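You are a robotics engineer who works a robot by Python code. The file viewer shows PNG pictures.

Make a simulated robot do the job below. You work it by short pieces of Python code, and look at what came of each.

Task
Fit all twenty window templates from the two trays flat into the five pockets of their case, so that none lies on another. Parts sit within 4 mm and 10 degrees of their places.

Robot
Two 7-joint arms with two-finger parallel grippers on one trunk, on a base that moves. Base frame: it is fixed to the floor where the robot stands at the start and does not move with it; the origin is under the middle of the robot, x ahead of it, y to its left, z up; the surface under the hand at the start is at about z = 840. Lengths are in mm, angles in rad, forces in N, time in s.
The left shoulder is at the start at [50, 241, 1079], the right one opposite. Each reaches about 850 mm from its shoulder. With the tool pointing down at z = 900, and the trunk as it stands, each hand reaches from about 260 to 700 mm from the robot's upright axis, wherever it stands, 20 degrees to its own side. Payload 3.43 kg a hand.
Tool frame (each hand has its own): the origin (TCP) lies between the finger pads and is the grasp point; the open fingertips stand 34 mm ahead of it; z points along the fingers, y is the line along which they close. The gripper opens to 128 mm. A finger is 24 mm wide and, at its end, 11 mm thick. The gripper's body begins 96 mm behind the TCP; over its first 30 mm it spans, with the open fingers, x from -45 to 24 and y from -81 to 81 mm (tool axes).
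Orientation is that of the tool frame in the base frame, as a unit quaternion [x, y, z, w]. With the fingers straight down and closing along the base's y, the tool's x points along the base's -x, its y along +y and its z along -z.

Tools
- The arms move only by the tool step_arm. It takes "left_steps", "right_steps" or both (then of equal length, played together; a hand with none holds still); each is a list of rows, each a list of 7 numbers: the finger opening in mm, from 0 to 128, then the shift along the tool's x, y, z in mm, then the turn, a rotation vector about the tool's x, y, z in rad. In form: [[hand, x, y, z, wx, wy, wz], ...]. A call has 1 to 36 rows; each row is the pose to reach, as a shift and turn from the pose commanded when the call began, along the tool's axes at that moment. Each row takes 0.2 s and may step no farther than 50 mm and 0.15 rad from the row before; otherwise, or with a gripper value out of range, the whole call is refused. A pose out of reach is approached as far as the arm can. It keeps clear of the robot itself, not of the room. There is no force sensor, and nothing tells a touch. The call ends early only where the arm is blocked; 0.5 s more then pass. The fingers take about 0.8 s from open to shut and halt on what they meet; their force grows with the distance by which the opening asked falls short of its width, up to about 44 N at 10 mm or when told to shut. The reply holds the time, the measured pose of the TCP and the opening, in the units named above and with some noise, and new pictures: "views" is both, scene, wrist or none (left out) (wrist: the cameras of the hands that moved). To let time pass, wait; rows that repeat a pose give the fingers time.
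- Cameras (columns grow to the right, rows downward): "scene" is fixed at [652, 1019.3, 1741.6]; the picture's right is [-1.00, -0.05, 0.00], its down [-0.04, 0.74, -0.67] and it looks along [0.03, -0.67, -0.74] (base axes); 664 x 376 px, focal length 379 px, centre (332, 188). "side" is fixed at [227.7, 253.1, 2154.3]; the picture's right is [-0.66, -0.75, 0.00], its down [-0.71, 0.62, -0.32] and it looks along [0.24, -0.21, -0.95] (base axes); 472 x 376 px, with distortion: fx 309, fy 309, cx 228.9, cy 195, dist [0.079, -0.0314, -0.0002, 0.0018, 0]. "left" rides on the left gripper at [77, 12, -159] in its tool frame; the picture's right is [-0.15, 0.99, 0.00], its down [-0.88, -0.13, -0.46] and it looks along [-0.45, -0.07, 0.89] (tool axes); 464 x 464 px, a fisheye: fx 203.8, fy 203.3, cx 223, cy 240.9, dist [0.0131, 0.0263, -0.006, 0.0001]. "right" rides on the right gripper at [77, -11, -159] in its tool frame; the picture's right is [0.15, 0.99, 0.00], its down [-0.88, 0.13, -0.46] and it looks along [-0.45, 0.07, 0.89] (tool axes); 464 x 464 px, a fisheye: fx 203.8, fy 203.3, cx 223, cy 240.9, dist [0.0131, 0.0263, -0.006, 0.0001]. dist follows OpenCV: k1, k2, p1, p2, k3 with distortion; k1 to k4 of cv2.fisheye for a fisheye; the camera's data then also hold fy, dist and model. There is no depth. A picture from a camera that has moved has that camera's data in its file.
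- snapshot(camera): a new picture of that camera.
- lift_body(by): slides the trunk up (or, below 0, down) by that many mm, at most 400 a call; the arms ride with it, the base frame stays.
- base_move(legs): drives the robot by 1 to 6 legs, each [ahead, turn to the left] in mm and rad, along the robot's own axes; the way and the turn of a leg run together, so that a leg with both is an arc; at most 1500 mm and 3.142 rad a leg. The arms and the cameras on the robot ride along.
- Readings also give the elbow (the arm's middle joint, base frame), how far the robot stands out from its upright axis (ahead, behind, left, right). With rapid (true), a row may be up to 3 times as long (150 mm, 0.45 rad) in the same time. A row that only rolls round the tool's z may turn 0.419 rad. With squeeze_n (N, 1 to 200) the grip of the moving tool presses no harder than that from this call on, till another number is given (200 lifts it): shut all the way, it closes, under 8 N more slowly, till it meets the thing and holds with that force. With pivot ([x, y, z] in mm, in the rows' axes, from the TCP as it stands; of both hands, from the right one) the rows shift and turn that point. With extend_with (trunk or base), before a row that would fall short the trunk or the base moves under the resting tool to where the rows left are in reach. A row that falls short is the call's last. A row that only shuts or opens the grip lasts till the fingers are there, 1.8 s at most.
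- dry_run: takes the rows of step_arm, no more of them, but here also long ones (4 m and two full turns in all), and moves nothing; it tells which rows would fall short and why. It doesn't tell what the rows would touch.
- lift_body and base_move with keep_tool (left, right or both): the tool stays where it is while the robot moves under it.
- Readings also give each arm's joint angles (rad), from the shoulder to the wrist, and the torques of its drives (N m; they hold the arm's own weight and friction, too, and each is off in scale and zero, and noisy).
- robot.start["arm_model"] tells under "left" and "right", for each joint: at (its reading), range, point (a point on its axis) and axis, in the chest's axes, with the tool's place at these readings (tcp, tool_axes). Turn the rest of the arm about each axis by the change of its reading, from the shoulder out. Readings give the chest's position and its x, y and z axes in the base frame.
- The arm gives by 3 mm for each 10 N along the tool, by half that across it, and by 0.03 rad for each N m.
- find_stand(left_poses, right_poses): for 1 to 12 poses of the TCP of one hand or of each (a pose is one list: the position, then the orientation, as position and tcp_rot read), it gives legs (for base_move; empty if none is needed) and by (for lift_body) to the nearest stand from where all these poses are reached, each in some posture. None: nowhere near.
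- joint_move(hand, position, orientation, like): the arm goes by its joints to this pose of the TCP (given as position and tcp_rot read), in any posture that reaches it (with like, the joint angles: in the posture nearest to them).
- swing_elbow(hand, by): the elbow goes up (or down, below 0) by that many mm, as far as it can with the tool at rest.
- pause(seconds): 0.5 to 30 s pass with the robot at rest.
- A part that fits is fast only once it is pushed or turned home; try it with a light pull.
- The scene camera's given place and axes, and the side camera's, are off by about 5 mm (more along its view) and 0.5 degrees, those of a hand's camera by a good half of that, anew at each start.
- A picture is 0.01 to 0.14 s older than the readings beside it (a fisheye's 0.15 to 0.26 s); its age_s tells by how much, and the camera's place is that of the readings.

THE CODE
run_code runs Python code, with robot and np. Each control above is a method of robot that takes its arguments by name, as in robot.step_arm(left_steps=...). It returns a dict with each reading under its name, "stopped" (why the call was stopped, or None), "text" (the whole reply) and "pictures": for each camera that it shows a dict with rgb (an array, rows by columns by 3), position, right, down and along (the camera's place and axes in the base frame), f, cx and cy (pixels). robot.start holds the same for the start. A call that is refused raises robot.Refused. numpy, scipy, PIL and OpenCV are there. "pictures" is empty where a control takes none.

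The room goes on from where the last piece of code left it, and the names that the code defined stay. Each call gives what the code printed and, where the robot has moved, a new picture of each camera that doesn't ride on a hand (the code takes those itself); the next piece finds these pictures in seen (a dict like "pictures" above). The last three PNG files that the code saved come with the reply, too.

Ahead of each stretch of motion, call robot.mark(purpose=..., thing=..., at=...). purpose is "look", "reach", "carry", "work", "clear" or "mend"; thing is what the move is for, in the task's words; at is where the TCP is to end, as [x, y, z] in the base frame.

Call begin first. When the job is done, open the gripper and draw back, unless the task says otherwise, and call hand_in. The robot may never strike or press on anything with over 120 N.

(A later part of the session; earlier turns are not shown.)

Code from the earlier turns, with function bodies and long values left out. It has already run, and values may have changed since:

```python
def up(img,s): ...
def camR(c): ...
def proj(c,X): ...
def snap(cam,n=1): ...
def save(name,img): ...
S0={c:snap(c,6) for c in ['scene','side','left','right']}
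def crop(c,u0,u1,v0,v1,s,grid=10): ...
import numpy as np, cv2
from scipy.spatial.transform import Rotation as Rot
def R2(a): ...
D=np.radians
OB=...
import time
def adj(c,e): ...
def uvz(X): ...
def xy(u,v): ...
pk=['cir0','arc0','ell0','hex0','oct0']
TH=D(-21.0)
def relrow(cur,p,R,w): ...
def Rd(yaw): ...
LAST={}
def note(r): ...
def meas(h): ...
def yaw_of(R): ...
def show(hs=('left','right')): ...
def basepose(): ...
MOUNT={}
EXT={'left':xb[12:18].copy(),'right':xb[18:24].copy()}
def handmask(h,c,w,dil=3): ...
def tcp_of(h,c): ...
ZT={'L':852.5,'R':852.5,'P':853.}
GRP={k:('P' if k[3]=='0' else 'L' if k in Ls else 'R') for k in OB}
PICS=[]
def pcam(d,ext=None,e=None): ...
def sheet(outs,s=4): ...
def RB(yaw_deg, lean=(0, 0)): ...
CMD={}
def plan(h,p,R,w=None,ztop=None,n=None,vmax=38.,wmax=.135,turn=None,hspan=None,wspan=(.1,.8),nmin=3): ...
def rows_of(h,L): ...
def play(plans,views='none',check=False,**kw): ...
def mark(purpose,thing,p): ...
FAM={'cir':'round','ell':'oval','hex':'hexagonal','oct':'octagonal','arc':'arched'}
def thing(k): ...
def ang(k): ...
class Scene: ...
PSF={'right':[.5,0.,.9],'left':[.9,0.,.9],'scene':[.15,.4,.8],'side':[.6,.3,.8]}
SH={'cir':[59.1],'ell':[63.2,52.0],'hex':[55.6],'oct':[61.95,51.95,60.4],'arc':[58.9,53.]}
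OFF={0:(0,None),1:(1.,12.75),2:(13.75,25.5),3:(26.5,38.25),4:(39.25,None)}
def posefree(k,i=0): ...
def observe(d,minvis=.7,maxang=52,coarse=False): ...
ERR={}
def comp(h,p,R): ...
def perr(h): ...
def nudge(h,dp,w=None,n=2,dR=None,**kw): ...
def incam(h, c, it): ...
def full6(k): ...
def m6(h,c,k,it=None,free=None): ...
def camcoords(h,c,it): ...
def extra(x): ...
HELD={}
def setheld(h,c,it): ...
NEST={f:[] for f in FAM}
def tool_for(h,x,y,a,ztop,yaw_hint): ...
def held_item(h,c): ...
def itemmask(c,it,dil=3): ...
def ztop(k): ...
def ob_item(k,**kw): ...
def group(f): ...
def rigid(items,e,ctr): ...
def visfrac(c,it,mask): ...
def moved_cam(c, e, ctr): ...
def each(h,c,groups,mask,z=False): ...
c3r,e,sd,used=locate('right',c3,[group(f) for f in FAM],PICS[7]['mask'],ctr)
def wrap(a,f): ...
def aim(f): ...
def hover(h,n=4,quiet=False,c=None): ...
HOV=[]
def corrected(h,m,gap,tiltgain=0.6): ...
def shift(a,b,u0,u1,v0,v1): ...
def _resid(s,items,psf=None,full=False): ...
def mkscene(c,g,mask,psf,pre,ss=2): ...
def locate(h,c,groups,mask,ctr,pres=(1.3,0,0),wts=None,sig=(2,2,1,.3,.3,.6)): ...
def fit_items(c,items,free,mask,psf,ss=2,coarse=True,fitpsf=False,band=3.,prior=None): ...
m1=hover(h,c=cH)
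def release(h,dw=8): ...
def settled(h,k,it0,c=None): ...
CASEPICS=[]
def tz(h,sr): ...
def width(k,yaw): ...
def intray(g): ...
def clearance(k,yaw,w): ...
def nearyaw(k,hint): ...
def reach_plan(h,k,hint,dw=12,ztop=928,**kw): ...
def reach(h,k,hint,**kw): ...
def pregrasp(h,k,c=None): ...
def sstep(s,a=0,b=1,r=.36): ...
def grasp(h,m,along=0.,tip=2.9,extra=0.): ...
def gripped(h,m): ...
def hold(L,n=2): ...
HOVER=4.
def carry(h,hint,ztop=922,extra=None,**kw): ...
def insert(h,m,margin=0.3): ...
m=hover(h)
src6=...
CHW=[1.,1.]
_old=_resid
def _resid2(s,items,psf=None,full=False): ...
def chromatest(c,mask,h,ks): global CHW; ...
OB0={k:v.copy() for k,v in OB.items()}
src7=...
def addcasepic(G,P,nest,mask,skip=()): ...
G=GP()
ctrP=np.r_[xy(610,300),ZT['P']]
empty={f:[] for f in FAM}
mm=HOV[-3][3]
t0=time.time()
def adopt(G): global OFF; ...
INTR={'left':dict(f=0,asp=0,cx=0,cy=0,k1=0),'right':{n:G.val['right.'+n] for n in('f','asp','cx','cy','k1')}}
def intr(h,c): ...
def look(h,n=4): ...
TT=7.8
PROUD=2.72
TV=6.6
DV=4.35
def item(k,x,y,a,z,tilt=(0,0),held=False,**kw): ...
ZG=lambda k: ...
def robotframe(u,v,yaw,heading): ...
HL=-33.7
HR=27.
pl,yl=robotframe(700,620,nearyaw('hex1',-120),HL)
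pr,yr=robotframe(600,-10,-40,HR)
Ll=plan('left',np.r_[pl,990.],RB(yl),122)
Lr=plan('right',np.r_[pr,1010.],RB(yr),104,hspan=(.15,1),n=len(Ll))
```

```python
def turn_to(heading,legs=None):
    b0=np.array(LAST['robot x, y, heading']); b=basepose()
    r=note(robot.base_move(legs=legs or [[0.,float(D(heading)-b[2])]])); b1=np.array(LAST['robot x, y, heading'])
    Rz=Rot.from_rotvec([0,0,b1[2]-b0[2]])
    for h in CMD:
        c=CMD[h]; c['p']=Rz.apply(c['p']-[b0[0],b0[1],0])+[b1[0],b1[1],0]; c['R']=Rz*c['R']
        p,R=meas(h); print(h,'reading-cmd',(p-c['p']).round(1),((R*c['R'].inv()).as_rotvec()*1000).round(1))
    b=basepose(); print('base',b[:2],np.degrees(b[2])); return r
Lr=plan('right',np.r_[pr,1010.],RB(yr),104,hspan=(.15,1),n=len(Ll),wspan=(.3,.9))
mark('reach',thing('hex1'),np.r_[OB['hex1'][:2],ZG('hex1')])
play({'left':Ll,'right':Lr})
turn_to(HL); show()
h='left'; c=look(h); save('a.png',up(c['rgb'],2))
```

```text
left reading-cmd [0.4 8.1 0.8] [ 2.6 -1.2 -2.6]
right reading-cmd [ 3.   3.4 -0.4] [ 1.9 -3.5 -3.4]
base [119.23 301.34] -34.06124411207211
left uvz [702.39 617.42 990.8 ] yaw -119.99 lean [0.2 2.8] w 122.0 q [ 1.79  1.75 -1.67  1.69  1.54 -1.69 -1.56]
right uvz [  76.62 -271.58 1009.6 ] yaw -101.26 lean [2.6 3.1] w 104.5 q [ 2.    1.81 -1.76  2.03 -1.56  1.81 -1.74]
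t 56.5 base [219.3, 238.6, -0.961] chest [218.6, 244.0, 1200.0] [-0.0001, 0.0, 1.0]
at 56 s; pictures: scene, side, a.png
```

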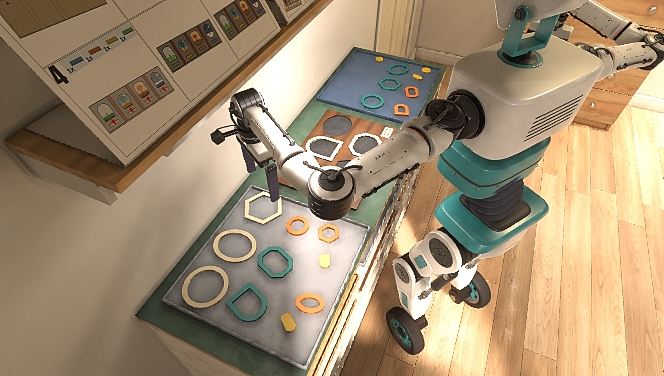

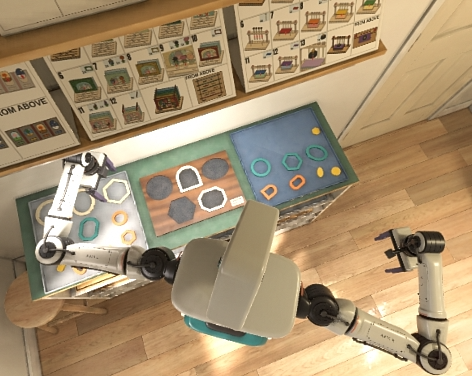

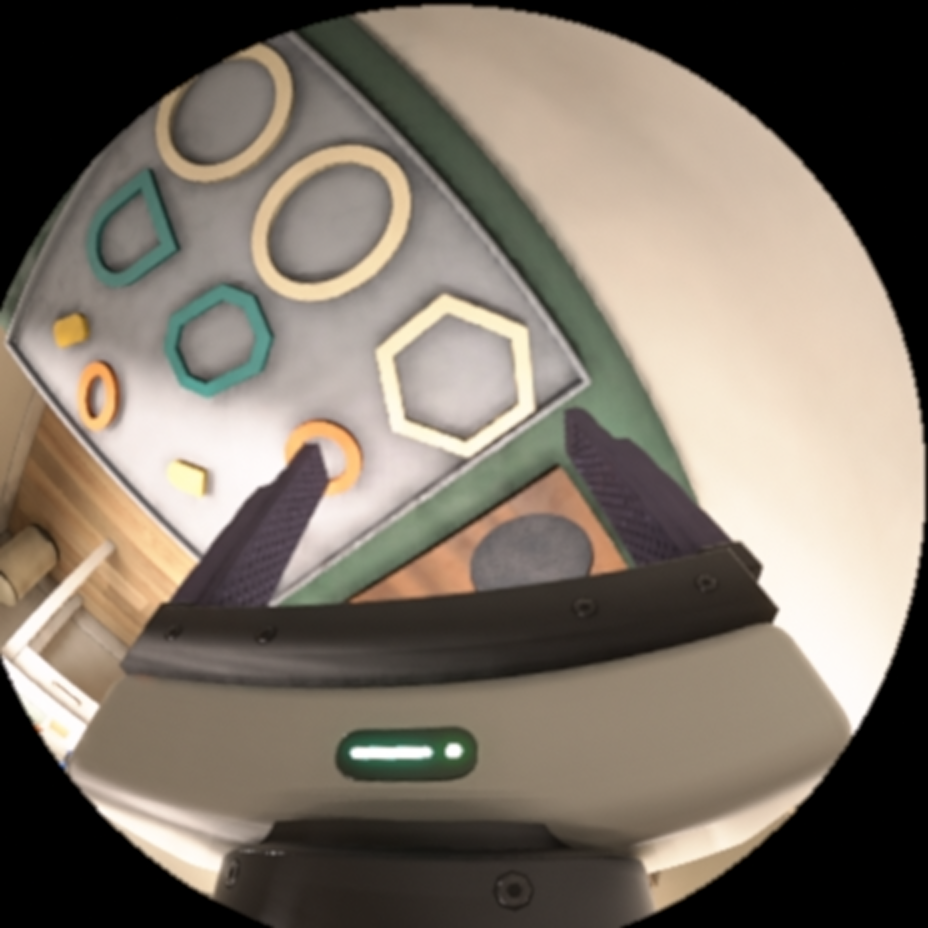

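```python
def resync(h):
    p,R=meas(h); c=look(h,1); y=yaw_of(Rot.concatenate([R,c['tR']]).mean()); CMD[h].update(p=(p+c['tp'])/2,R=Rd(y))
resync('left'); resync('right')
cL=look(h); mk=handmask(h,cL,cL['w']); ctr=np.r_[OB['hex1'][:2],ZT['L']]
gs=[[ob_item(j)] for j in intray('L')]
crL,e,sd,used=locate(h,adj(cL,EXT[h]),gs+[group('cir')],mk,ctr,sig=(3,3,3,.5,.5,.6)); print(e,sd,used)
oo=each(h,crL,gs,mk)
dd=dict(cam=h,c=dict(crL,**{}),mask=mk,e=np.zeros(6))
for k in('hex1','ell1','oct2'):
    fr=posefree(k)+[(0,'d0'),(0,'d1'),(0,'T')]; o=fit_items(crL,[ob_item(k)],fr,mk,PSF[h],fitpsf=True); print(k,o['d'],o['psf'],o['rms'])
    o=fit_items(crL,[ob_item(k)],full6(k),mk,PSF[h]); print(k,o['d'],o['rms'])
def dry(h,seq):
    c=CMD[h]; return robot.dry_run(**{h+'_steps':[relrow((c['p'],c['R']),np.r_[p,z],RB(y),100) for p,z,y in seq]})['text']
P_=lambda k:OB[k][:2]
print(dry(h,[(P_('hex1'),883,-119.5),(P_('hex1'),925,-119.5),(P_('hex0'),925,-150),(P_('hex0'),887,-150),(P_('hex0'),925,-150),(P_('ell1'),925,0),(P_('ell1'),883,0),(P_('ell1'),925,0),(P_('ell0'),925,-90),(P_('ell0'),887,-90)]))
print(dry(h,[(P_('ell1'),925,0),(P_('cir1'),925,40),(P_('cir1'),883,40),(P_('cir1'),925,40),(P_('cir0'),925,40),(P_('cir0'),887,40)]))
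print(dry(h,[(P_('oct2'),925,-20),(P_('oct2'),883,-20),(P_('oct0'),925,-90),(P_('oct0'),887,-90),(P_('arc2'),925,-20),(P_('arc2'),883,-20),(P_('arc0'),925,-179),(P_('arc0'),887,-179)]))
```

```text
[ 0.54  1.22 -1.38 -0.29  0.03 -0.08] [0.04 0.03 0.1  0.05 0.06 0.02] {'hex1': 5.3, 'ell1': 2.6, 'cir1': 2.4, 'arc2': 1.9, 'oct2': 2.4, 'cir3': 2.1, 'ell3': 4.8, 'arc4': 3.8, 'oct4': 3.0, 'cir0': 1.9}
   hex1 vis 1.00 d [ 0.18  0.02 -0.03] rms 5.3
   ell1 vis 1.00 d [-0.11  0.06  0.04] rms 2.5
   cir1 vis 0.57 d [0.23 0.06] rms 2.2
   arc2 vis 0.92 d [ 0.17 -0.31 -0.07] rms 1.8
   oct2 vis 1.00 d [-0.06 -0.03 -0.24] rms 2.4
   cir3 vis 0.65 d [ 0.06 -0.09] rms 2.1
   ell3 vis 1.00 d [-0.73 -0.33 -0.42] rms 4.4
   arc4 vis 1.00 d [ 0.6  -0.34 -0.7 ] rms 3.5
   oct4 vis 1.00 d [ 0.13  0.57 -1.18] rms 2.7
hex1 [ 0.24 -0.05 -0.05 -0.22  0.46 -6.15] [1.01 0.62 1.1 ] 4.713861210028619
hex1 [ 0.25 -0.3  -0.14  0.95  1.78 -0.09] 4.9758026036529674
ell1 [-0.21 -0.16 -0.19 -0.25  0.43  1.08] [0.9  0.41 1.07] 2.1568095139402166
ell1 [ 0.68  0.11  2.87 -0.49  0.78  3.04] 2.4443045776213412
oct2 [ 0.16 -0.29 -0.17  0.49 -0.03 -0.97] [ 0.82 -0.03  0.93] 2.1964772079619697
oct2 [-1.1   1.06 -0.12 -2.48  1.18 -0.51] 2.2268067955797433
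every row is in reach
every row is in reach
every row is in reach
at 56 s; pictures: scene, side
```

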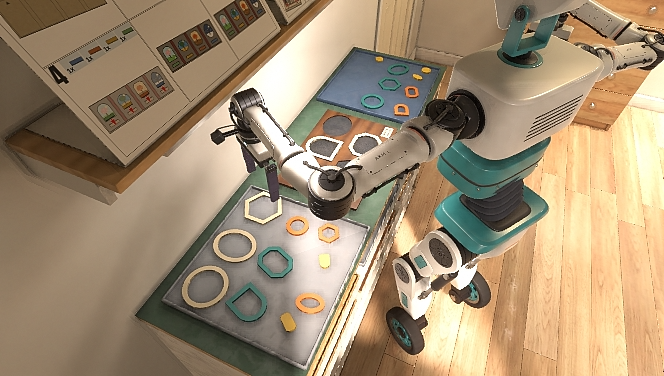

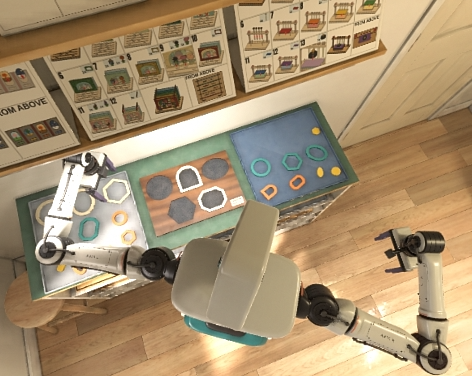

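```python
PSF['left']=[.88,.3,1.07]
def reach(h,k,hint,**kw):
    L=hold(reach_plan(h,k,hint,**kw),1); mark('reach',thing(k),np.r_[OB[k][:2],ZG(k)]); play({h:L},check=True); return pregrasp(h,k)
k='hex1'
m=reach(h,k,-120,ztop=None,hspan=(0,.7),nmin=7); show([h])
o=fit_items(m['cr'],[m['it']],full6(k),handmask(h,m['c'],m['c']['w']),PSF[h]); print(o['d'],o['rms'])
save('a.png',crop(m['c'],120,350,110,320,5,0)); save('b.png',sheet([o['img']],3))
```

```text
hex1 yaw -119.5 open 120.7 clear ('rim', 6.2)
hex1 part off uv [0.2  0.82] da -0.12 tips over floor 19.54 (own size: dz -0.24) lean [1.8 9.9] rms 6.1 e [-0.26  0.68 -2.37 -0.19 -0.06  0.2 ] {'hex1': 6.2, 'ell1': 3.1, 'oct2': 3.1, 'arc4': 4.6}
   tool-cmd [-0.44 -0.8   1.24]
left uvz [717.35 618.35 898.2 ] yaw -119.38 lean [0.6 8.5] w 120.9 q [ 1.63  1.7  -1.83  1.61  1.55 -1.38 -1.57]
t 58.3 base [219.3, 238.6, -0.961] chest [218.7, 244.0, 1200.0] [0.0, 0.0, 1.0]
[-0.09 -0.05 -0.01  0.16  0.26 -0.5 ] 5.499470376718615
at 58 s; pictures: scene, side, a.png, b.png
```

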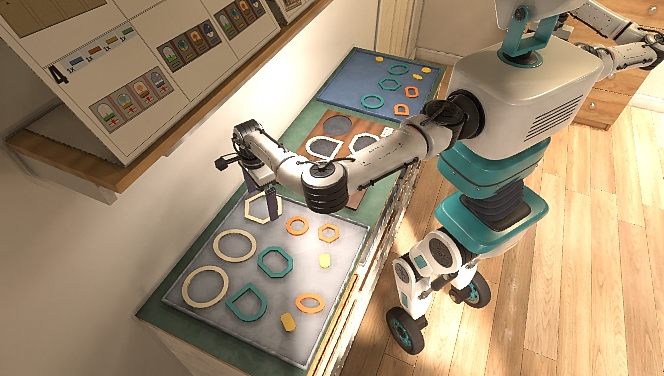

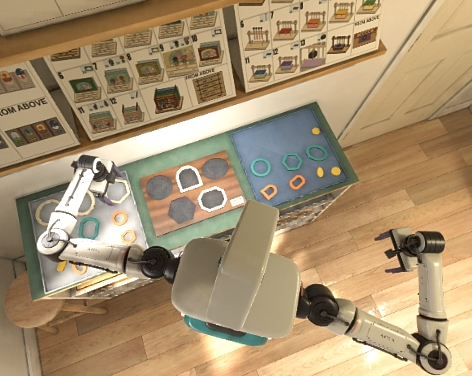

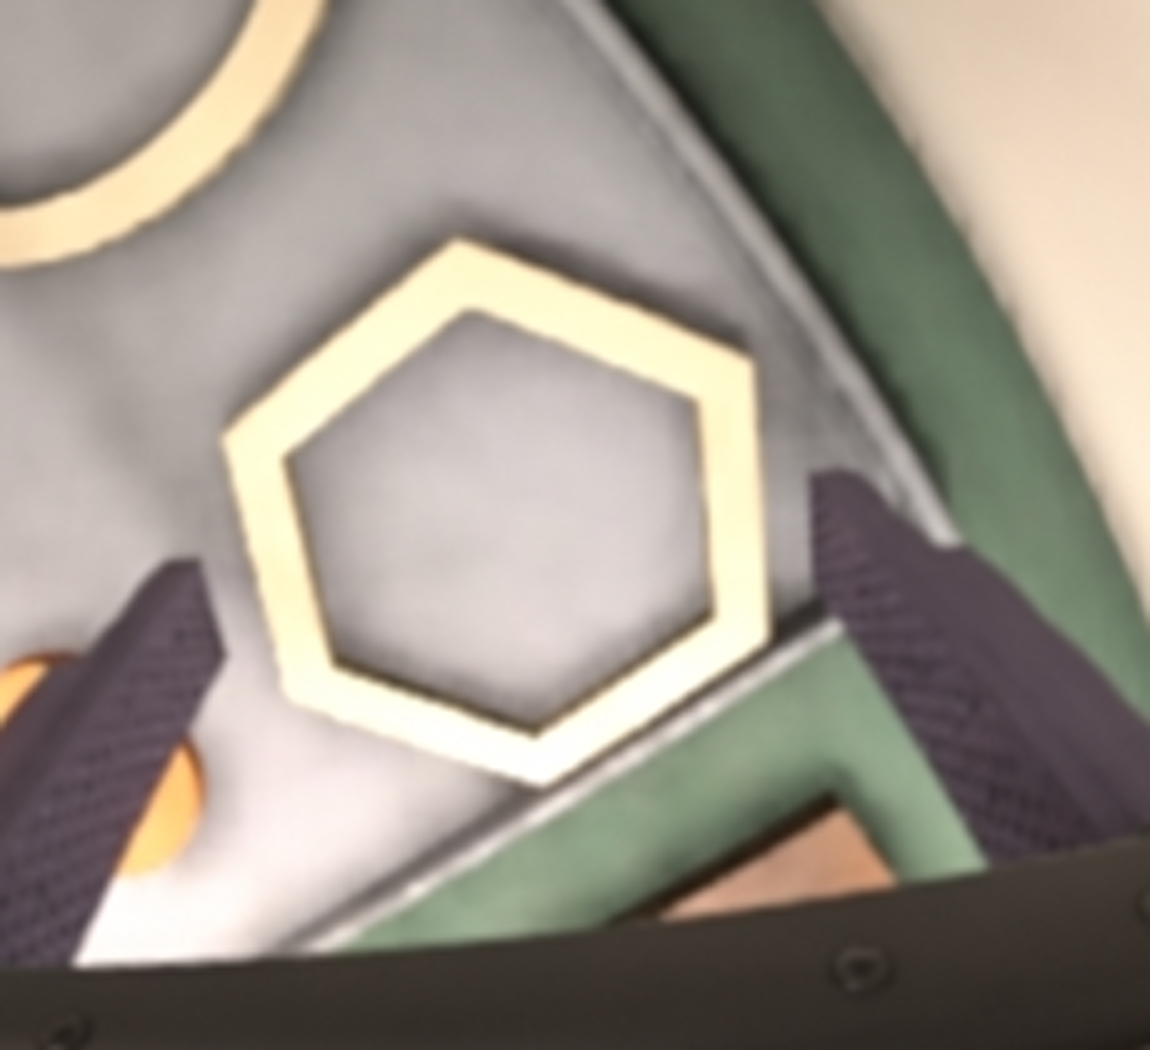

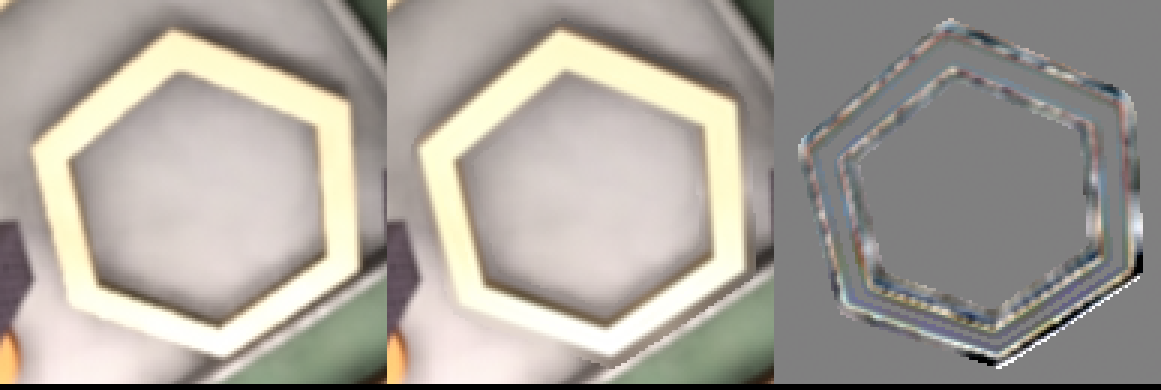

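```python
EXT['left'][:3]+=MOUNT['left'][1]@np.array([0,0,-1.0]); m['tip']-=1.0
g=grasp(h,m,tip=3.2); show([h]); save('a.png',crop(g['c'],120,350,130,320,4,0))
```

```text
hex1 held: opening 108.4 expected 108.8 in tool [-0.37  0.3  28.61] stands out 2.41 by tray 2.53 by reading 2.59 rms 4.5
left uvz [717.37 619.42 882.8 ] yaw -119.49 lean [-2.2  8.7] w 108.4 q [ 1.61  1.68 -1.86  1.6   1.55 -1.32 -1.57]
t 60.5 base [219.3, 238.6, -0.961] chest [218.7, 244.0, 1200.0] [0.0, 0.0, 1.0]
at 61 s; pictures: scene, side, a.png
```

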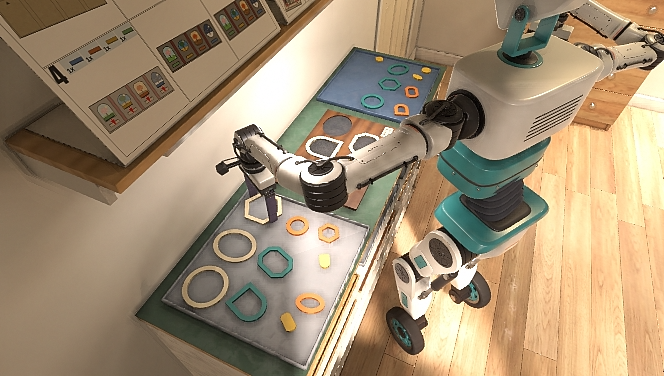

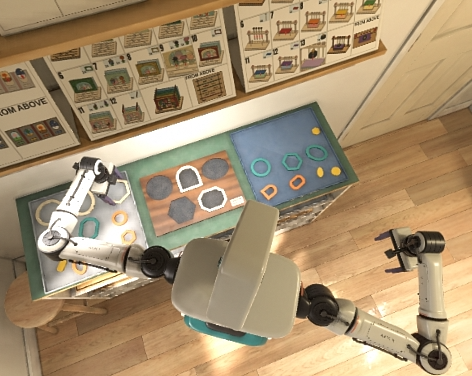

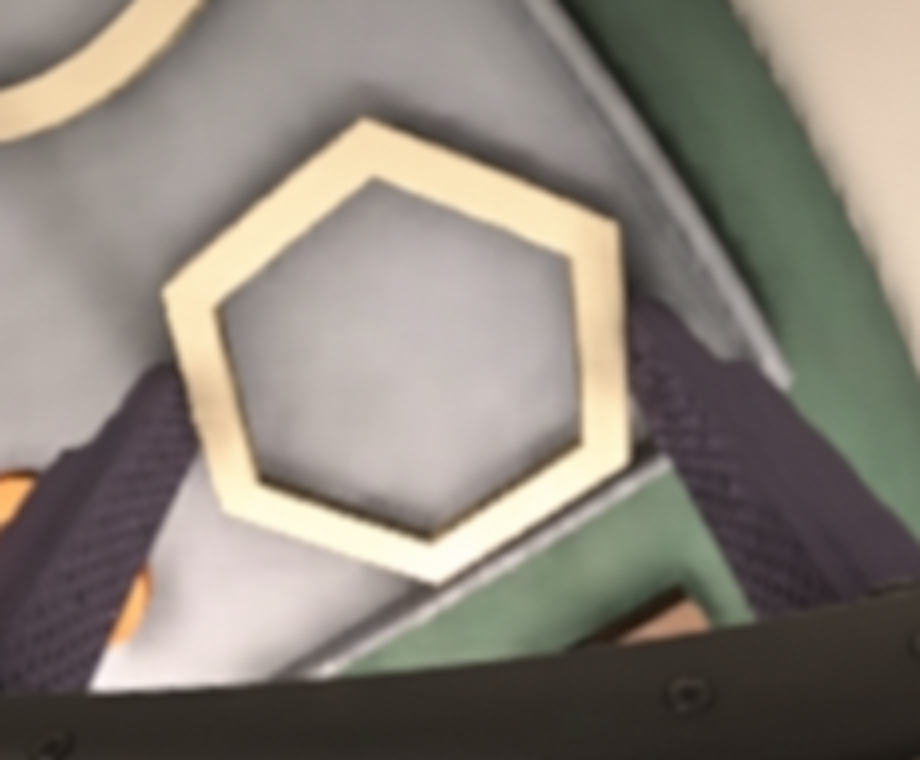

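```python
m=carry(h,-150,hspan=(.15,.85)); show([h]); print('lean by picture',(m['tR'].apply([0,0,1])[:2]@R2(TH)*1000).round(1))
save('a.png',crop(m['c'],30,430,20,320,3,0))
```

```text
yaw -149.8 rows 16
took 3.4
hex1 off uv [0.04 0.67] da 0.03 gap 4.35 tilt [-0.3 -7.5] | in tool [-0.16  0.44 27.31] rms 7.3 | cam e [-0.26 -0.9  -0.9  -0.13  0.07 -0.04] {'cir0': 2.3, 'ell0': 2.9, 'oct0': 3.5, 'arc0': 4.7}
   tool-cmd [-0.    0.7  -0.95] [ 0.7 -2.   3. ]
left uvz [534.26 378.18 892.6 ] yaw -149.48 lean [0. 0.] w 108.3 q [ 1.54  1.33 -1.84  2.35  1.35 -1.36 -0.97]
t 63.9 base [219.3, 238.6, -0.961] chest [217.8, 243.5, 1202.0] [0.0, 0.0, 1.0]
lean by picture [1.6 1.4]
at 64 s; pictures: scene, side, a.png
```

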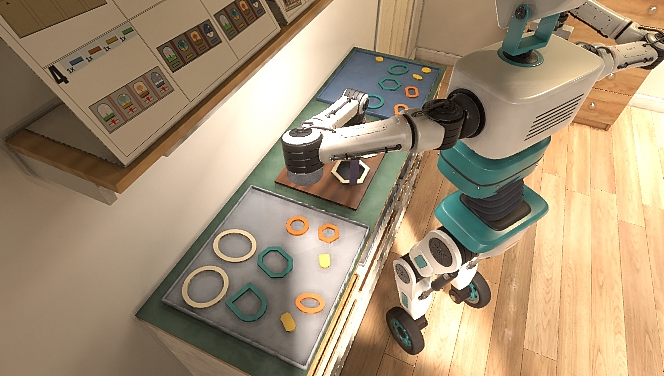

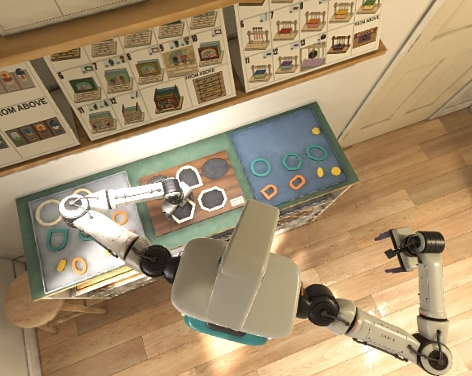

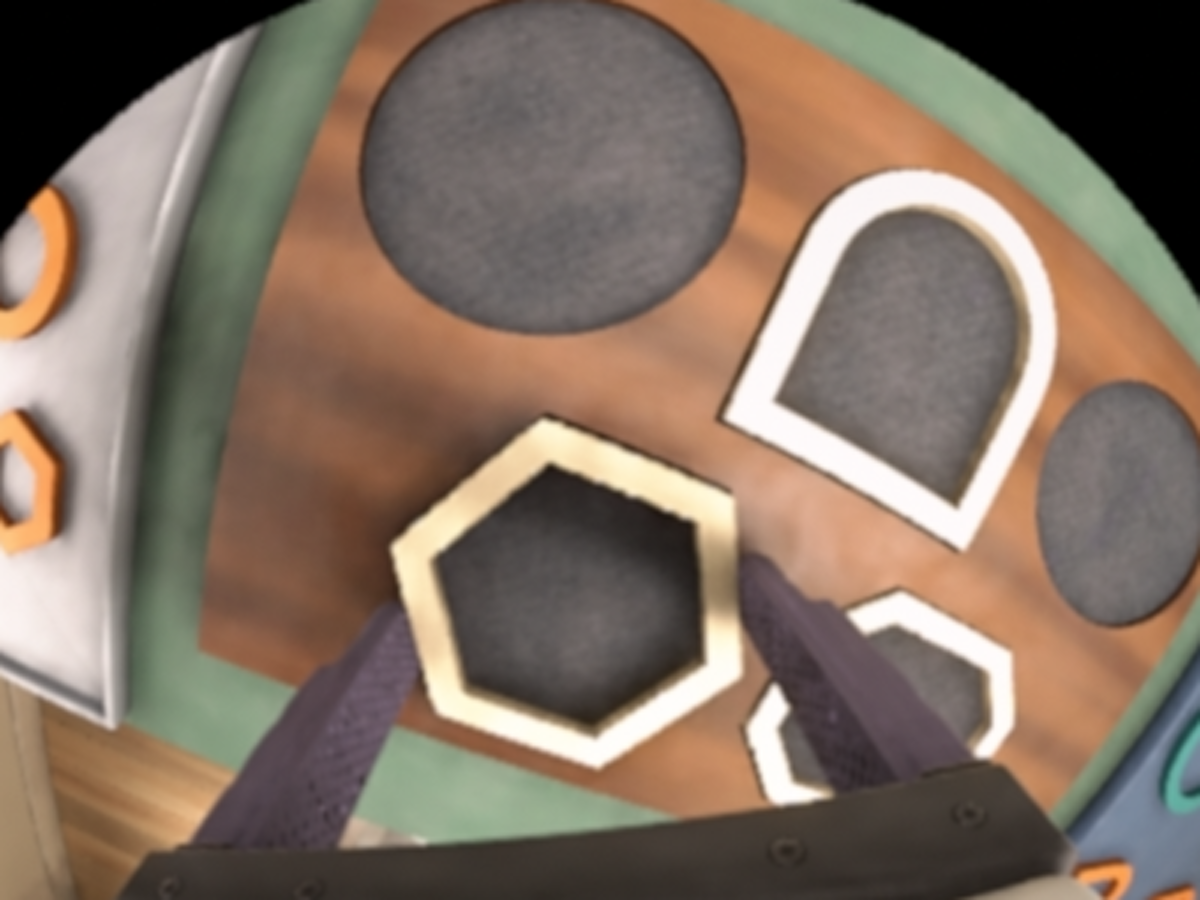

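```python
def variants(h,c,k):
    cc=adj(c,EXT[h]); hi=held_item(h,c); mk=handmask(h,c,c['w']); outs=[]
    for nm,fr,pr in [('z',posefree(k)+[(0,'z')],None),('6',full6(k),None),('z,T',posefree(k)+[(0,'z'),(0,'T')],None),('z,d0,d1',posefree(k)+[(0,'z'),(0,'d0'),(0,'d1')],{4:.3,5:.3})]:
        o=fit_items(cc,[hi],fr,mk,PSF[h],prior=pr,fitpsf=nm!='z'); it=o['items'][0]; print(nm,incam(h,c,it)[0].round(2),'T %.1f d %.2f %.2f'%(it['T'],it['d0'],it['d1']),np.round([it['tx']*1e3,it['ty']*1e3],1),o['psf'],'rms %.2f'%o['rms']); outs.append(o['img'])
    return outs
o1=variants(h,g['c'],k); o2=variants(h,m['c'],k)
save('a.png',sheet([o1[0],o2[0],o2[3]],3))
A=g['c']['rgb'][150:295,150:290]; B=m['c']['rgb'][150:295,150:290]
save('b.png',up(np.clip(np.stack([A[...,0],B[...,0],B[...,0]],-1),0,255).astype(np.uint8),7))
```

```text
z [-0.32  0.35 28.13] T 6.6 d 1.29 12.79 [ 8.5 -8.2] [0.88 0.3  1.07] rms 4.58
6 [-0.37  0.31 28.61] T 6.6 d 1.29 12.79 [ 0.6 -0. ] [1.01 0.56 1.18] rms 4.45
z,T [-0.34  0.34 28.08] T 7.8 d 1.29 12.79 [ 8.5 -8.2] [0.96 0.5  1.24] rms 4.48
z,d0,d1 [-0.03  0.4  27.4 ] T 6.6 d 1.45 13.03 [ 8.5 -8.2] [0.98 0.44 1.17] rms 4.52
z [-0.16  0.44 27.31] T 6.6 d 1.29 12.79 [-1.6 -6.8] [0.88 0.3  1.07] rms 7.28
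6 [-0.16  0.44 27.32] T 6.6 d 1.29 12.79 [-1.2 -6.6] [1.07 0.59 1.07] rms 7.21
z,T [-0.16  0.44 27.31] T 6.3 d 1.29 12.79 [-1.6 -6.8] [1.06 0.53 1.07] rms 7.19
z,d0,d1 [ 0.52  0.6  25.98] T 6.6 d 1.54 13.35 [-1.6 -6.8] [0.98 0.36 1.07] rms 7.02
at 64 s; pictures: a.png, b.png
```

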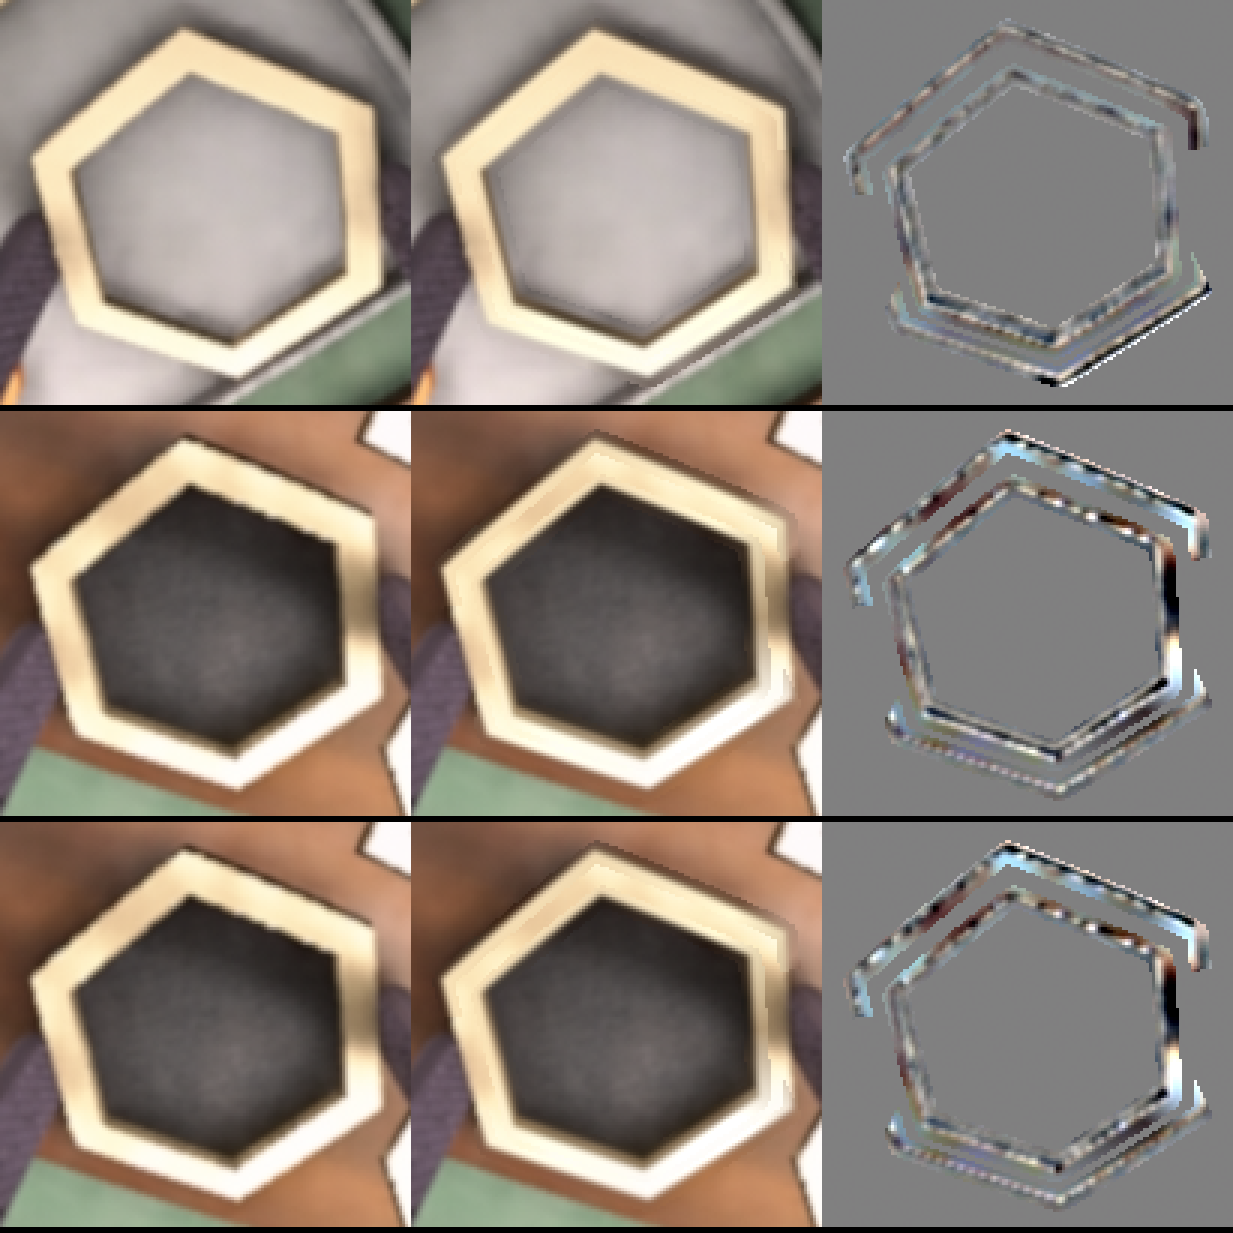

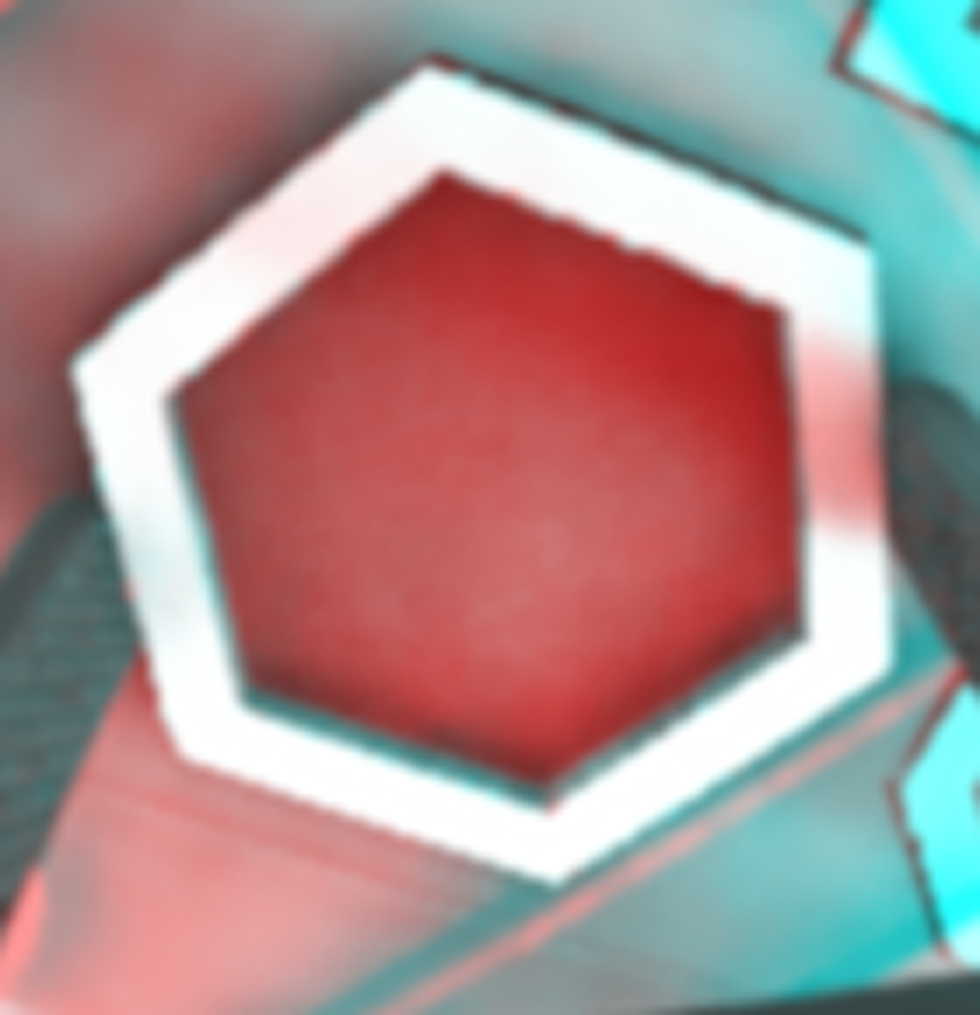

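```python
_cls=Scene.classes
def _classes(s,items): return [(m,(24 if (nm=='top' and not getattr(s,'pre',0) and items[-1]['k'][3]!='4') else K),nm) for m,K,nm in _cls(s,items)]
Scene.classes=_classes
def gripped(h,m,c=None):
    k=m['k']; c=c or look(h); cc=adj(c,EXT[h]); mk=handmask(h,c,c['w']); it=dict(m['it'],held=False)
    X=c['tR'].inv().apply(np.array([it['x'],it['y'],it['z']])-m['tp']); X[1]=0; X[2]=29.; X=c['tp']+c['tR'].apply(X); it.update(x=X[0],y=X[1],z=X[2])
    o=fit_items(cc,[it],posefree(k)+[(0,'z')],mk,PSF[h]); it=o['items'][0]
    own=incam(h,c,it)[0][2]+TT-34; rd=c['tp'][2]-34-ZT[GRP[k]]+TT; cm=CMD[h]['p'][2]-34-ZT[GRP[k]]+TT+ZOFF[h]
    gs=[[ob_item(j)] for j in intray(GRP[k]) if j!=k]; tips=np.nan; est=[(own,{'1':.45,'2':.55,'3':.8,'4':1.5}[k[3]]),(rd,.9),(cm,.6)]; lean=c['tR']
    try:
        cr,e,sd,used=locate(h,cc,gs+[[dict(it,z=ZT[GRP[k]],x=m['it']['x'],y=m['it']['y'])]][:0],mk&itemmask(cc,it),np.r_[OB[k][:2],ZT[GRP[k]]],sig=(2,2,.5,.25,.25,.6))
        tp,lean=tz(h,dict(c=c,cr=cr)); tips=tp[2]-34-ZT[GRP[k]]+TT; est.append((tips,.5 if len(used)>2 else 1.2))
    except Exception as ex: used={}
    out=np.average([a for a,s in est],weights=[s**-2 for a,s in est])
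    # fix the height along the line of sight, level with the tray
    X=np.array([it['x'],it['y'],it['z']]); d=X-cc['position']; X=X+d*(out-own)/(-d[2]); n=(c['tR']*lean.inv()).apply([0,0,1])
    o=fit_items(cc,[dict(it,x=X[0],y=X[1],z=X[2],tx=-n[1],ty=n[0])],posefree(k)+[(0,'d0')]+([(0,'d1')] if k[3]!='4' else []),mk,PSF[h],coarse=False)
    setheld(h,c,o['items'][0])
    print(k,'held: opening',c['w'],'expected %.1f'%width(k,np.degrees(yaw_of(c['tR'])-TH)),'in tool',HELD[h]['p'].round(2),'stands out %.2f (own %.2f tray %.2f reading %.2f cmd %.2f)'%(out,own,tips,rd,cm),'rms %.1f'%o['rms'],len(used))
    return dict(c=c,img=o['img'])
ZOFF={'left':-.3,'right':-.3}
def hover(h,n=4,c=None):
    c=c or look(h,n); k=HELD[h]['k']; f=k[:3]; cc=adj(c,EXT[h]); hi=held_item(h,c); mk=handmask(h,c,c['w'])
    tg,zr=aim(f); ctr=np.r_[tg[:2],ZT['P']]
    cr,e,sd,used=locate(h,cc,[group(g) for g in FAM if g!=f or NEST[f]],mk&itemmask(cc,hi,2),ctr,wts={f+'0':2.})
    Rr=Rot.from_rotvec(e[3:]*.01).inv(); X=Rr.apply(np.array([hi['x'],hi['y'],hi['z']])-ctr-e[:3])+ctr
    it=dict(hi,x=X[0],y=X[1],z=X[2],a=hi['a']-e[5]*.01,tx=hi['tx']-e[3]*.01,ty=hi['ty']-e[4]*.01)
    g=group(f); i=len(g); ix=list(range(i))
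    fr=posefree(k,i)+[(i,'d0')]+([(i,'d1')] if k[3]!='4' else []); n0=len(fr); pr={}
    if NEST[f]: fr+=posefree(k,i-1); pr={j:.5 for j in range(n0,len(fr))}
    o=fit_items(cr,g+[it],fr,mk,PSF[h],prior=pr,coarse=False); it2=o['items'][-1]
    f6=[(i,'x'),(i,'y'),(i,'z'),(i,'tx'),(i,'ty')]; o6=fit_items(cr,o['items'][:-1]+[dict(it2,d0=it['d0'],d1=it['d1'])],f6,mk,PSF[h],coarse=False)
    dt=np.zeros(3)
    if NEST[f]:
        q=o['items'][i-1]; dt=np.array([q['x'],q['y'],q['a']])-OB[q['k']]; tg=tg+dt
    X2=np.array([it2['x'],it2['y'],it2['z']])
    m=dict(c=c,cr=cr,it=it2,off=X2[:2]-tg[:2],da=wrap(it2['a']-tg[2],f),gap=X2[2]-TT-zr,tilt=np.array([it2['tx'],it2['ty']]),img=o['img'],mask=mk&itemmask(cr,it2,2),e=e,tp=Rr.apply(c['tp']-ctr-e[:3])+ctr,tR=Rr*c['tR'],free=o6['d'])
    print(k,'off uv',(m['off']@R2(TH)).round(2),'da %.2f gap %.2f'%(np.degrees(m['da']),m['gap']),'tilt',(m['tilt']*1000).round(1),'| moved in hand',m['tR'].inv().apply(X2-X)[:2].round(2),'free fit dz %.2f tilt'%o6['d'][2],(o6['d'][3:]*20).round(0),'rms %.1f'%o['rms'])
    print('   target moved',(dt[:2]@R2(TH)).round(2),'%.2f'%np.degrees(dt[2]),'cam e',e.round(2),used,'tool-cmd',uvz(m['tp']-CMD[h]['p']).round(2),((m['tR']*CMD[h]['R'].inv()).as_rotvec()*1000).round(1))
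    HOV.append((h,k,CMD[h].copy(),m)); return m
def carry(h,hint,ztop=922,hspan=(.12,.85),**kw):
    k=HELD[h]['k']; tg,zr=aim(k[:3]); p,R=tool_for(h,*tg,zr+TT+HOVER,hint)
    L=hold(plan(h,p,R,ztop=ztop,hspan=hspan,**kw),1); print('yaw %.1f rows %d'%(np.degrees(yaw_of(R)-TH),len(L)))
    mark('carry',thing(k),p-[0,0,HOVER+2]); play({h:L},check=True); return hover(h)
def insert(h,m,margin=0.3):
    out=HELD[h]['p'][2]+TT-34; p,R=corrected(h,m,-(out-margin),tiltgain=0.)
    play({h:hold(plan(h,p,R,n=4,hspan=(0,.5)),1)}); m2=hover(h)
    print('   tips over rim %.2f'%(m2['gap']+out)); return m2
cH=m['c']; keep=CMD[h]['p'].copy(); CMD[h]['p']=np.r_[keep[:2],882.9]
mp=dict(k='hex1',it=ob_item('hex1'),tp=np.r_[OB['hex1'][:2],898]); HELD.pop(h); g=gripped(h,mp,c=g['c']); CMD[h]['p']=keep
m=hover(h,c=cH); save('a.png',sheet([m['img']],3))
```

```text
hex1 held: opening 108.4 expected 108.8 in tool [-0.47  0.25 28.71] stands out 2.51 (own 2.43 tray 2.49 reading 2.59 cmd 2.64) rms 5.1 2
hex1 off uv [-0.18  0.63] da 0.19 gap 2.94 tilt [-6.2  4. ] | moved in hand [0.09 0.12] free fit dz 1.33 tilt [  6. -11.] rms 4.6
   target moved [0. 0.] 0.00 cam e [-0.26 -0.9  -0.89 -0.13  0.07 -0.04] {'cir0': 2.3, 'ell0': 2.9, 'oct0': 3.5, 'arc0': 4.7} tool-cmd [-0.25  0.65 -0.95] [ 0.7 -2.   3. ]
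at 64 s; pictures: a.png
```

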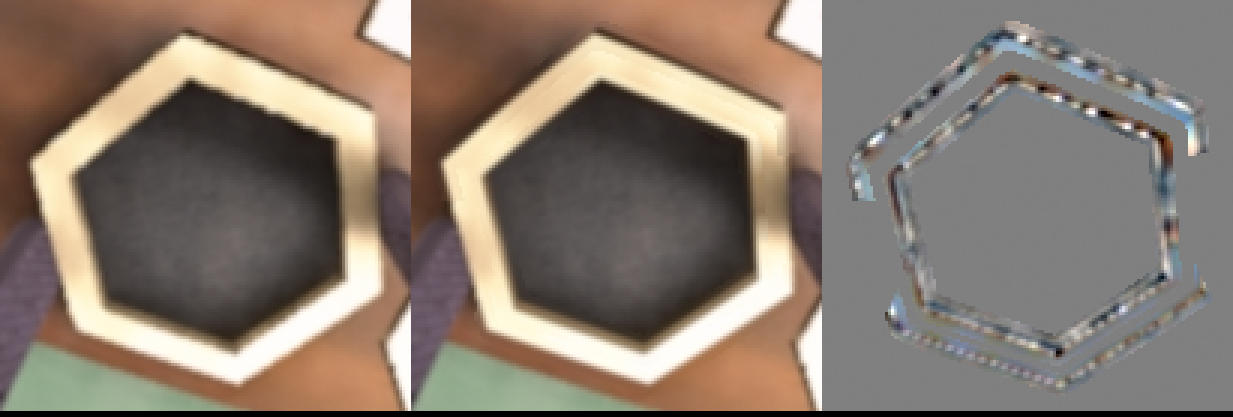

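```python
m=insert(h,m,0.3); save('a.png',crop(m['c'],120,350,130,320,4,0))
```

```text
hex1 off uv [ 0.43 -0.81] da -0.24 gap -2.02 tilt [-4.9  4.3] | moved in hand [0.11 0.07] free fit dz 1.07 tilt [ 3. -7.] rms 4.5
   target moved [0. 0.] 0.00 cam e [ 0.65  0.12  0.34 -0.08  0.02 -0.01] {'cir0': 2.3, 'ell0': 2.9, 'oct0': 3.1, 'arc0': 4.4} tool-cmd [ 0.2  -0.25 -0.75] [ 1.9 -1.8 -2.7]
   tips over rim 0.50
at 65 s; pictures: scene, side, a.png
```

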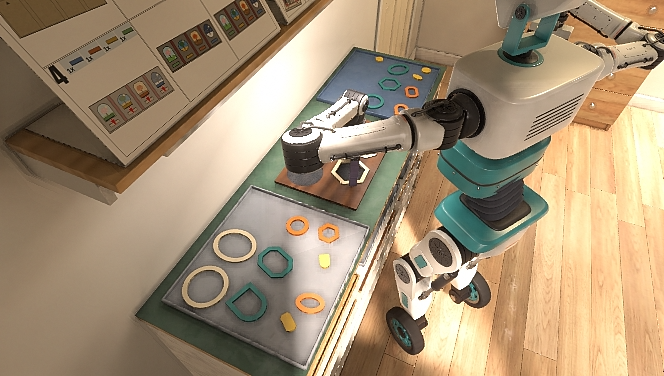

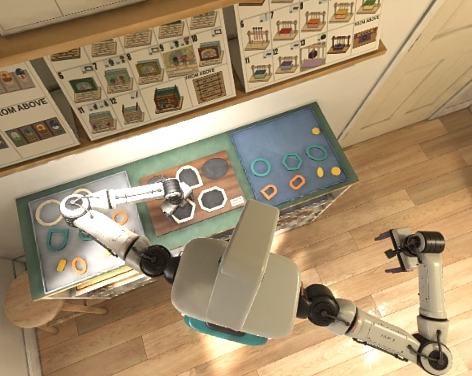

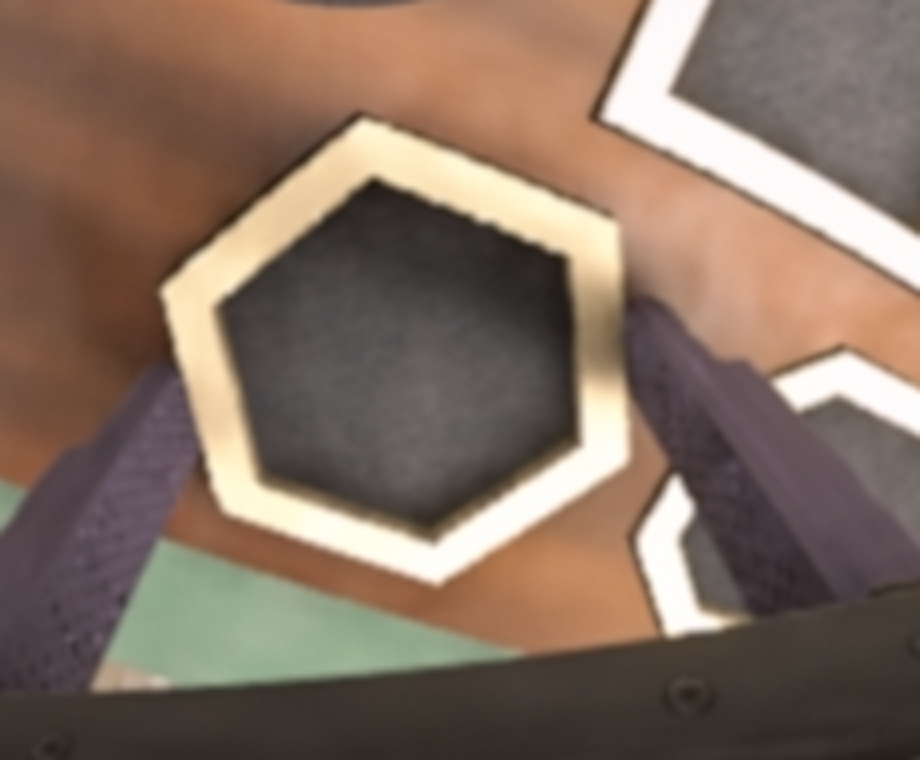

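```python
def finish(h,m,dw=8):
    k=release(h,dw); s=settled(h,k,m['it']); HELD.pop(h); s['ok']=abs(s['it']['z']-ztop(k))<1.6 and np.hypot(s['it']['tx'],s['it']['ty'])<.03; return s
sres=finish(h,m); save('a.png',crop(sres['c'],120,350,130,320,4,0))
if sres['ok']:
    m=reach(h,'ell1',0); show([h]); save('b.png',crop(m['c'],120,350,110,320,4,0))
```

```text
hex1 lies: off pocket uv [ 0.66 -0.71] da -0.15 dz 0.57 tilt [1.2 3.2] rms 5.3 {'cir0': 2.4, 'ell0': 3.0, 'oct0': 4.1, 'arc0': 5.4}
ell1 yaw 0.3 open 113.7 clear ('cir1', 8.3)
Traceback (most recent call last):
  File "code54", line 6, in <module>
    m=reach(h,'ell1',0); show([h]); save('b.png',crop(m['c'],120,350,110,320,4,0))
  File "code48", line 4, in reach
    L=hold(reach_plan(h,k,hint,**kw),1); mark('reach',thing(k),np.r_[OB[k][:2],ZG(k)]); play({h:L},check=True); return pregrasp(h,k)
                                                                                        ~~~~^^^^^^^^^^^^^^^^^^
  File "code22", line 28, in play
    t=robot.dry_run(**a)['text']
      ~~~~~~~~~~~~~^^^^^
Refused: the rows must be a list of 1 to 36 entries
at 66 s; pictures: scene, side, a.png
```

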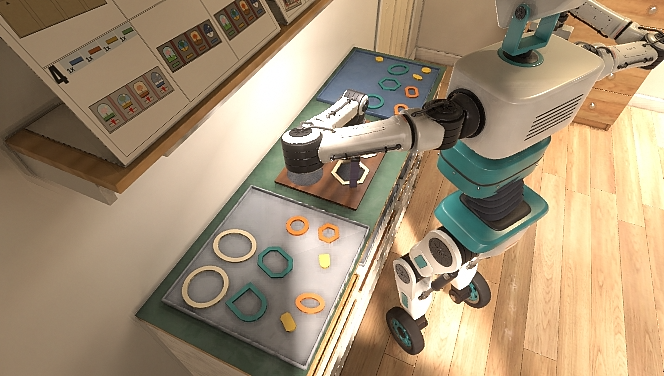

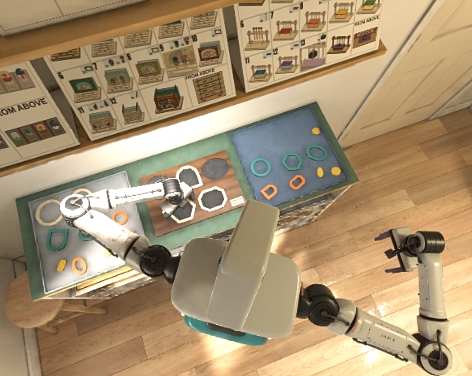

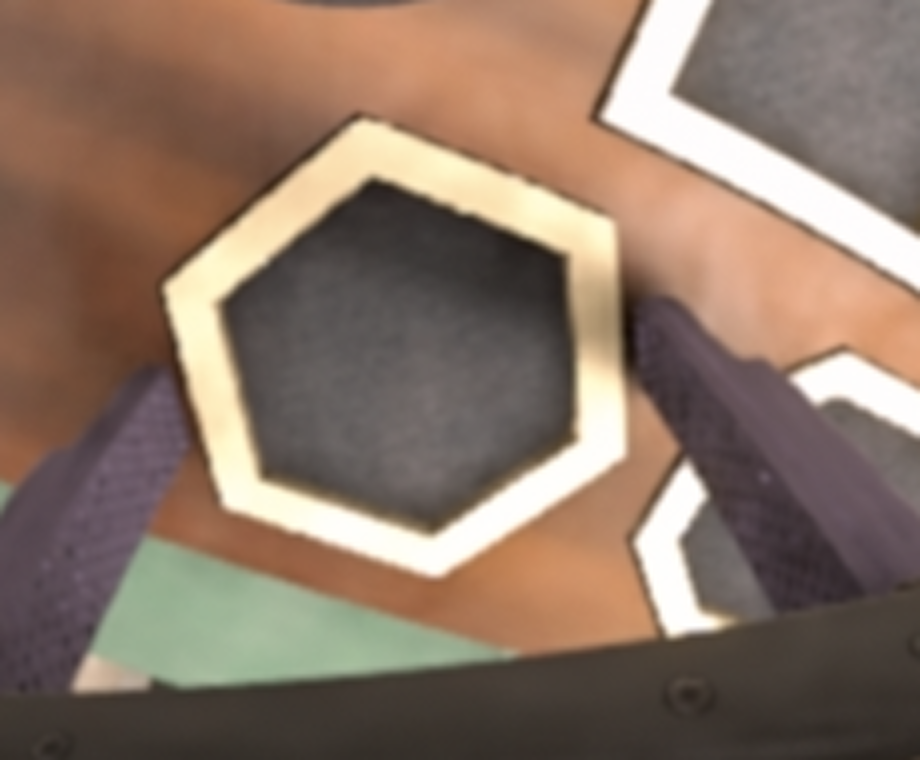

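```python
def plan(h,p,R,w=None,ztop=None,n=None,vmax=47.,wmax=.145,turn=None,hspan=None,wspan=(.1,.8),nmin=3):
    c=CMD[h]; p=np.array(p,float); w=c['w'] if w is None else w
    y0,y1=yaw_of(c['R']),yaw_of(R); dy=(y1-y0+np.pi)%(2*np.pi)-np.pi if turn is None else turn
    l0=(c['R']*Rd(y0).inv()).as_rotvec(); l1=(R*Rd(y1).inv()).as_rotvec()
    def at(s,m):
        if ztop is None: a,b=hspan or (0,1); z=c['p'][2]+(p[2]-c['p'][2])*sstep(s,r=min(.45,5/m))
        else:
            a,b=1.5/m,1-2.5/m; z=c['p'][2]+(ztop-c['p'][2])*sstep(s,0,min(5/m,.5),.45)+(p[2]-ztop)*sstep(s,max(1-6/m,.5),1,.5)
        g=sstep(s,a,b,min(.45,4/(m*(b-a))))
        return np.r_[c['p'][:2]+(p[:2]-c['p'][:2])*g,z],Rot.from_rotvec(l0+(l1-l0)*g)*Rd(y0+dy*g),c['w']+(w-c['w'])*sstep(s,*wspan)
    for m in ([n] if n else range(nmin if ztop is None else 10,36)):
        L=[at(s,m) for s in np.arange(m+1)/m]
        if max(np.linalg.norm(L[i+1][0]-L[i][0]) for i in range(m))<=vmax and max((L[i+1][1]*L[i][1].inv()).magnitude() for i in range(m))<=wmax: break
    return L[1:]
def reach(h,k,hint,**kw):
    L=hold(reach_plan(h,k,hint,wspan=(.2,.8),**kw),1); print('rows',len(L)); mark('reach',thing(k),np.r_[OB[k][:2],ZG(k)]); play({h:L},check=True); return pregrasp(h,k)
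m=reach(h,'ell1',0); show([h]); save('b.png',crop(m['c'],120,350,110,320,4,0))
```

```text
ell1 yaw 0.3 open 113.7 clear ('cir1', 8.3)
rows 28
ell1 part off uv [-0.06  1.23] da -0.24 tips over floor 18.33 (own size: dz -0.49) lean [-2.7 -0. ] rms 2.9 e [ 2.47  1.6  -0.    0.22 -0.35 -0.08] {'ell1': 2.9, 'cir1': 2.4, 'arc2': 1.9, 'oct2': 3.1, 'cir3': 3.2}
   tool-cmd [-0.47 -1.18  0.03]
left uvz [719.26 766.57 899.1 ] yaw 0.27 lean [1.6 2.3] w 114.3 q [ 1.72  1.8  -1.89  1.24  1.59 -1.4   0.05]
t 71.8 base [219.3, 238.6, -0.961] chest [218.0, 243.7, 1200.6] [0.0, 0.0, 1.0]
at 72 s; pictures: scene, side, b.png
```

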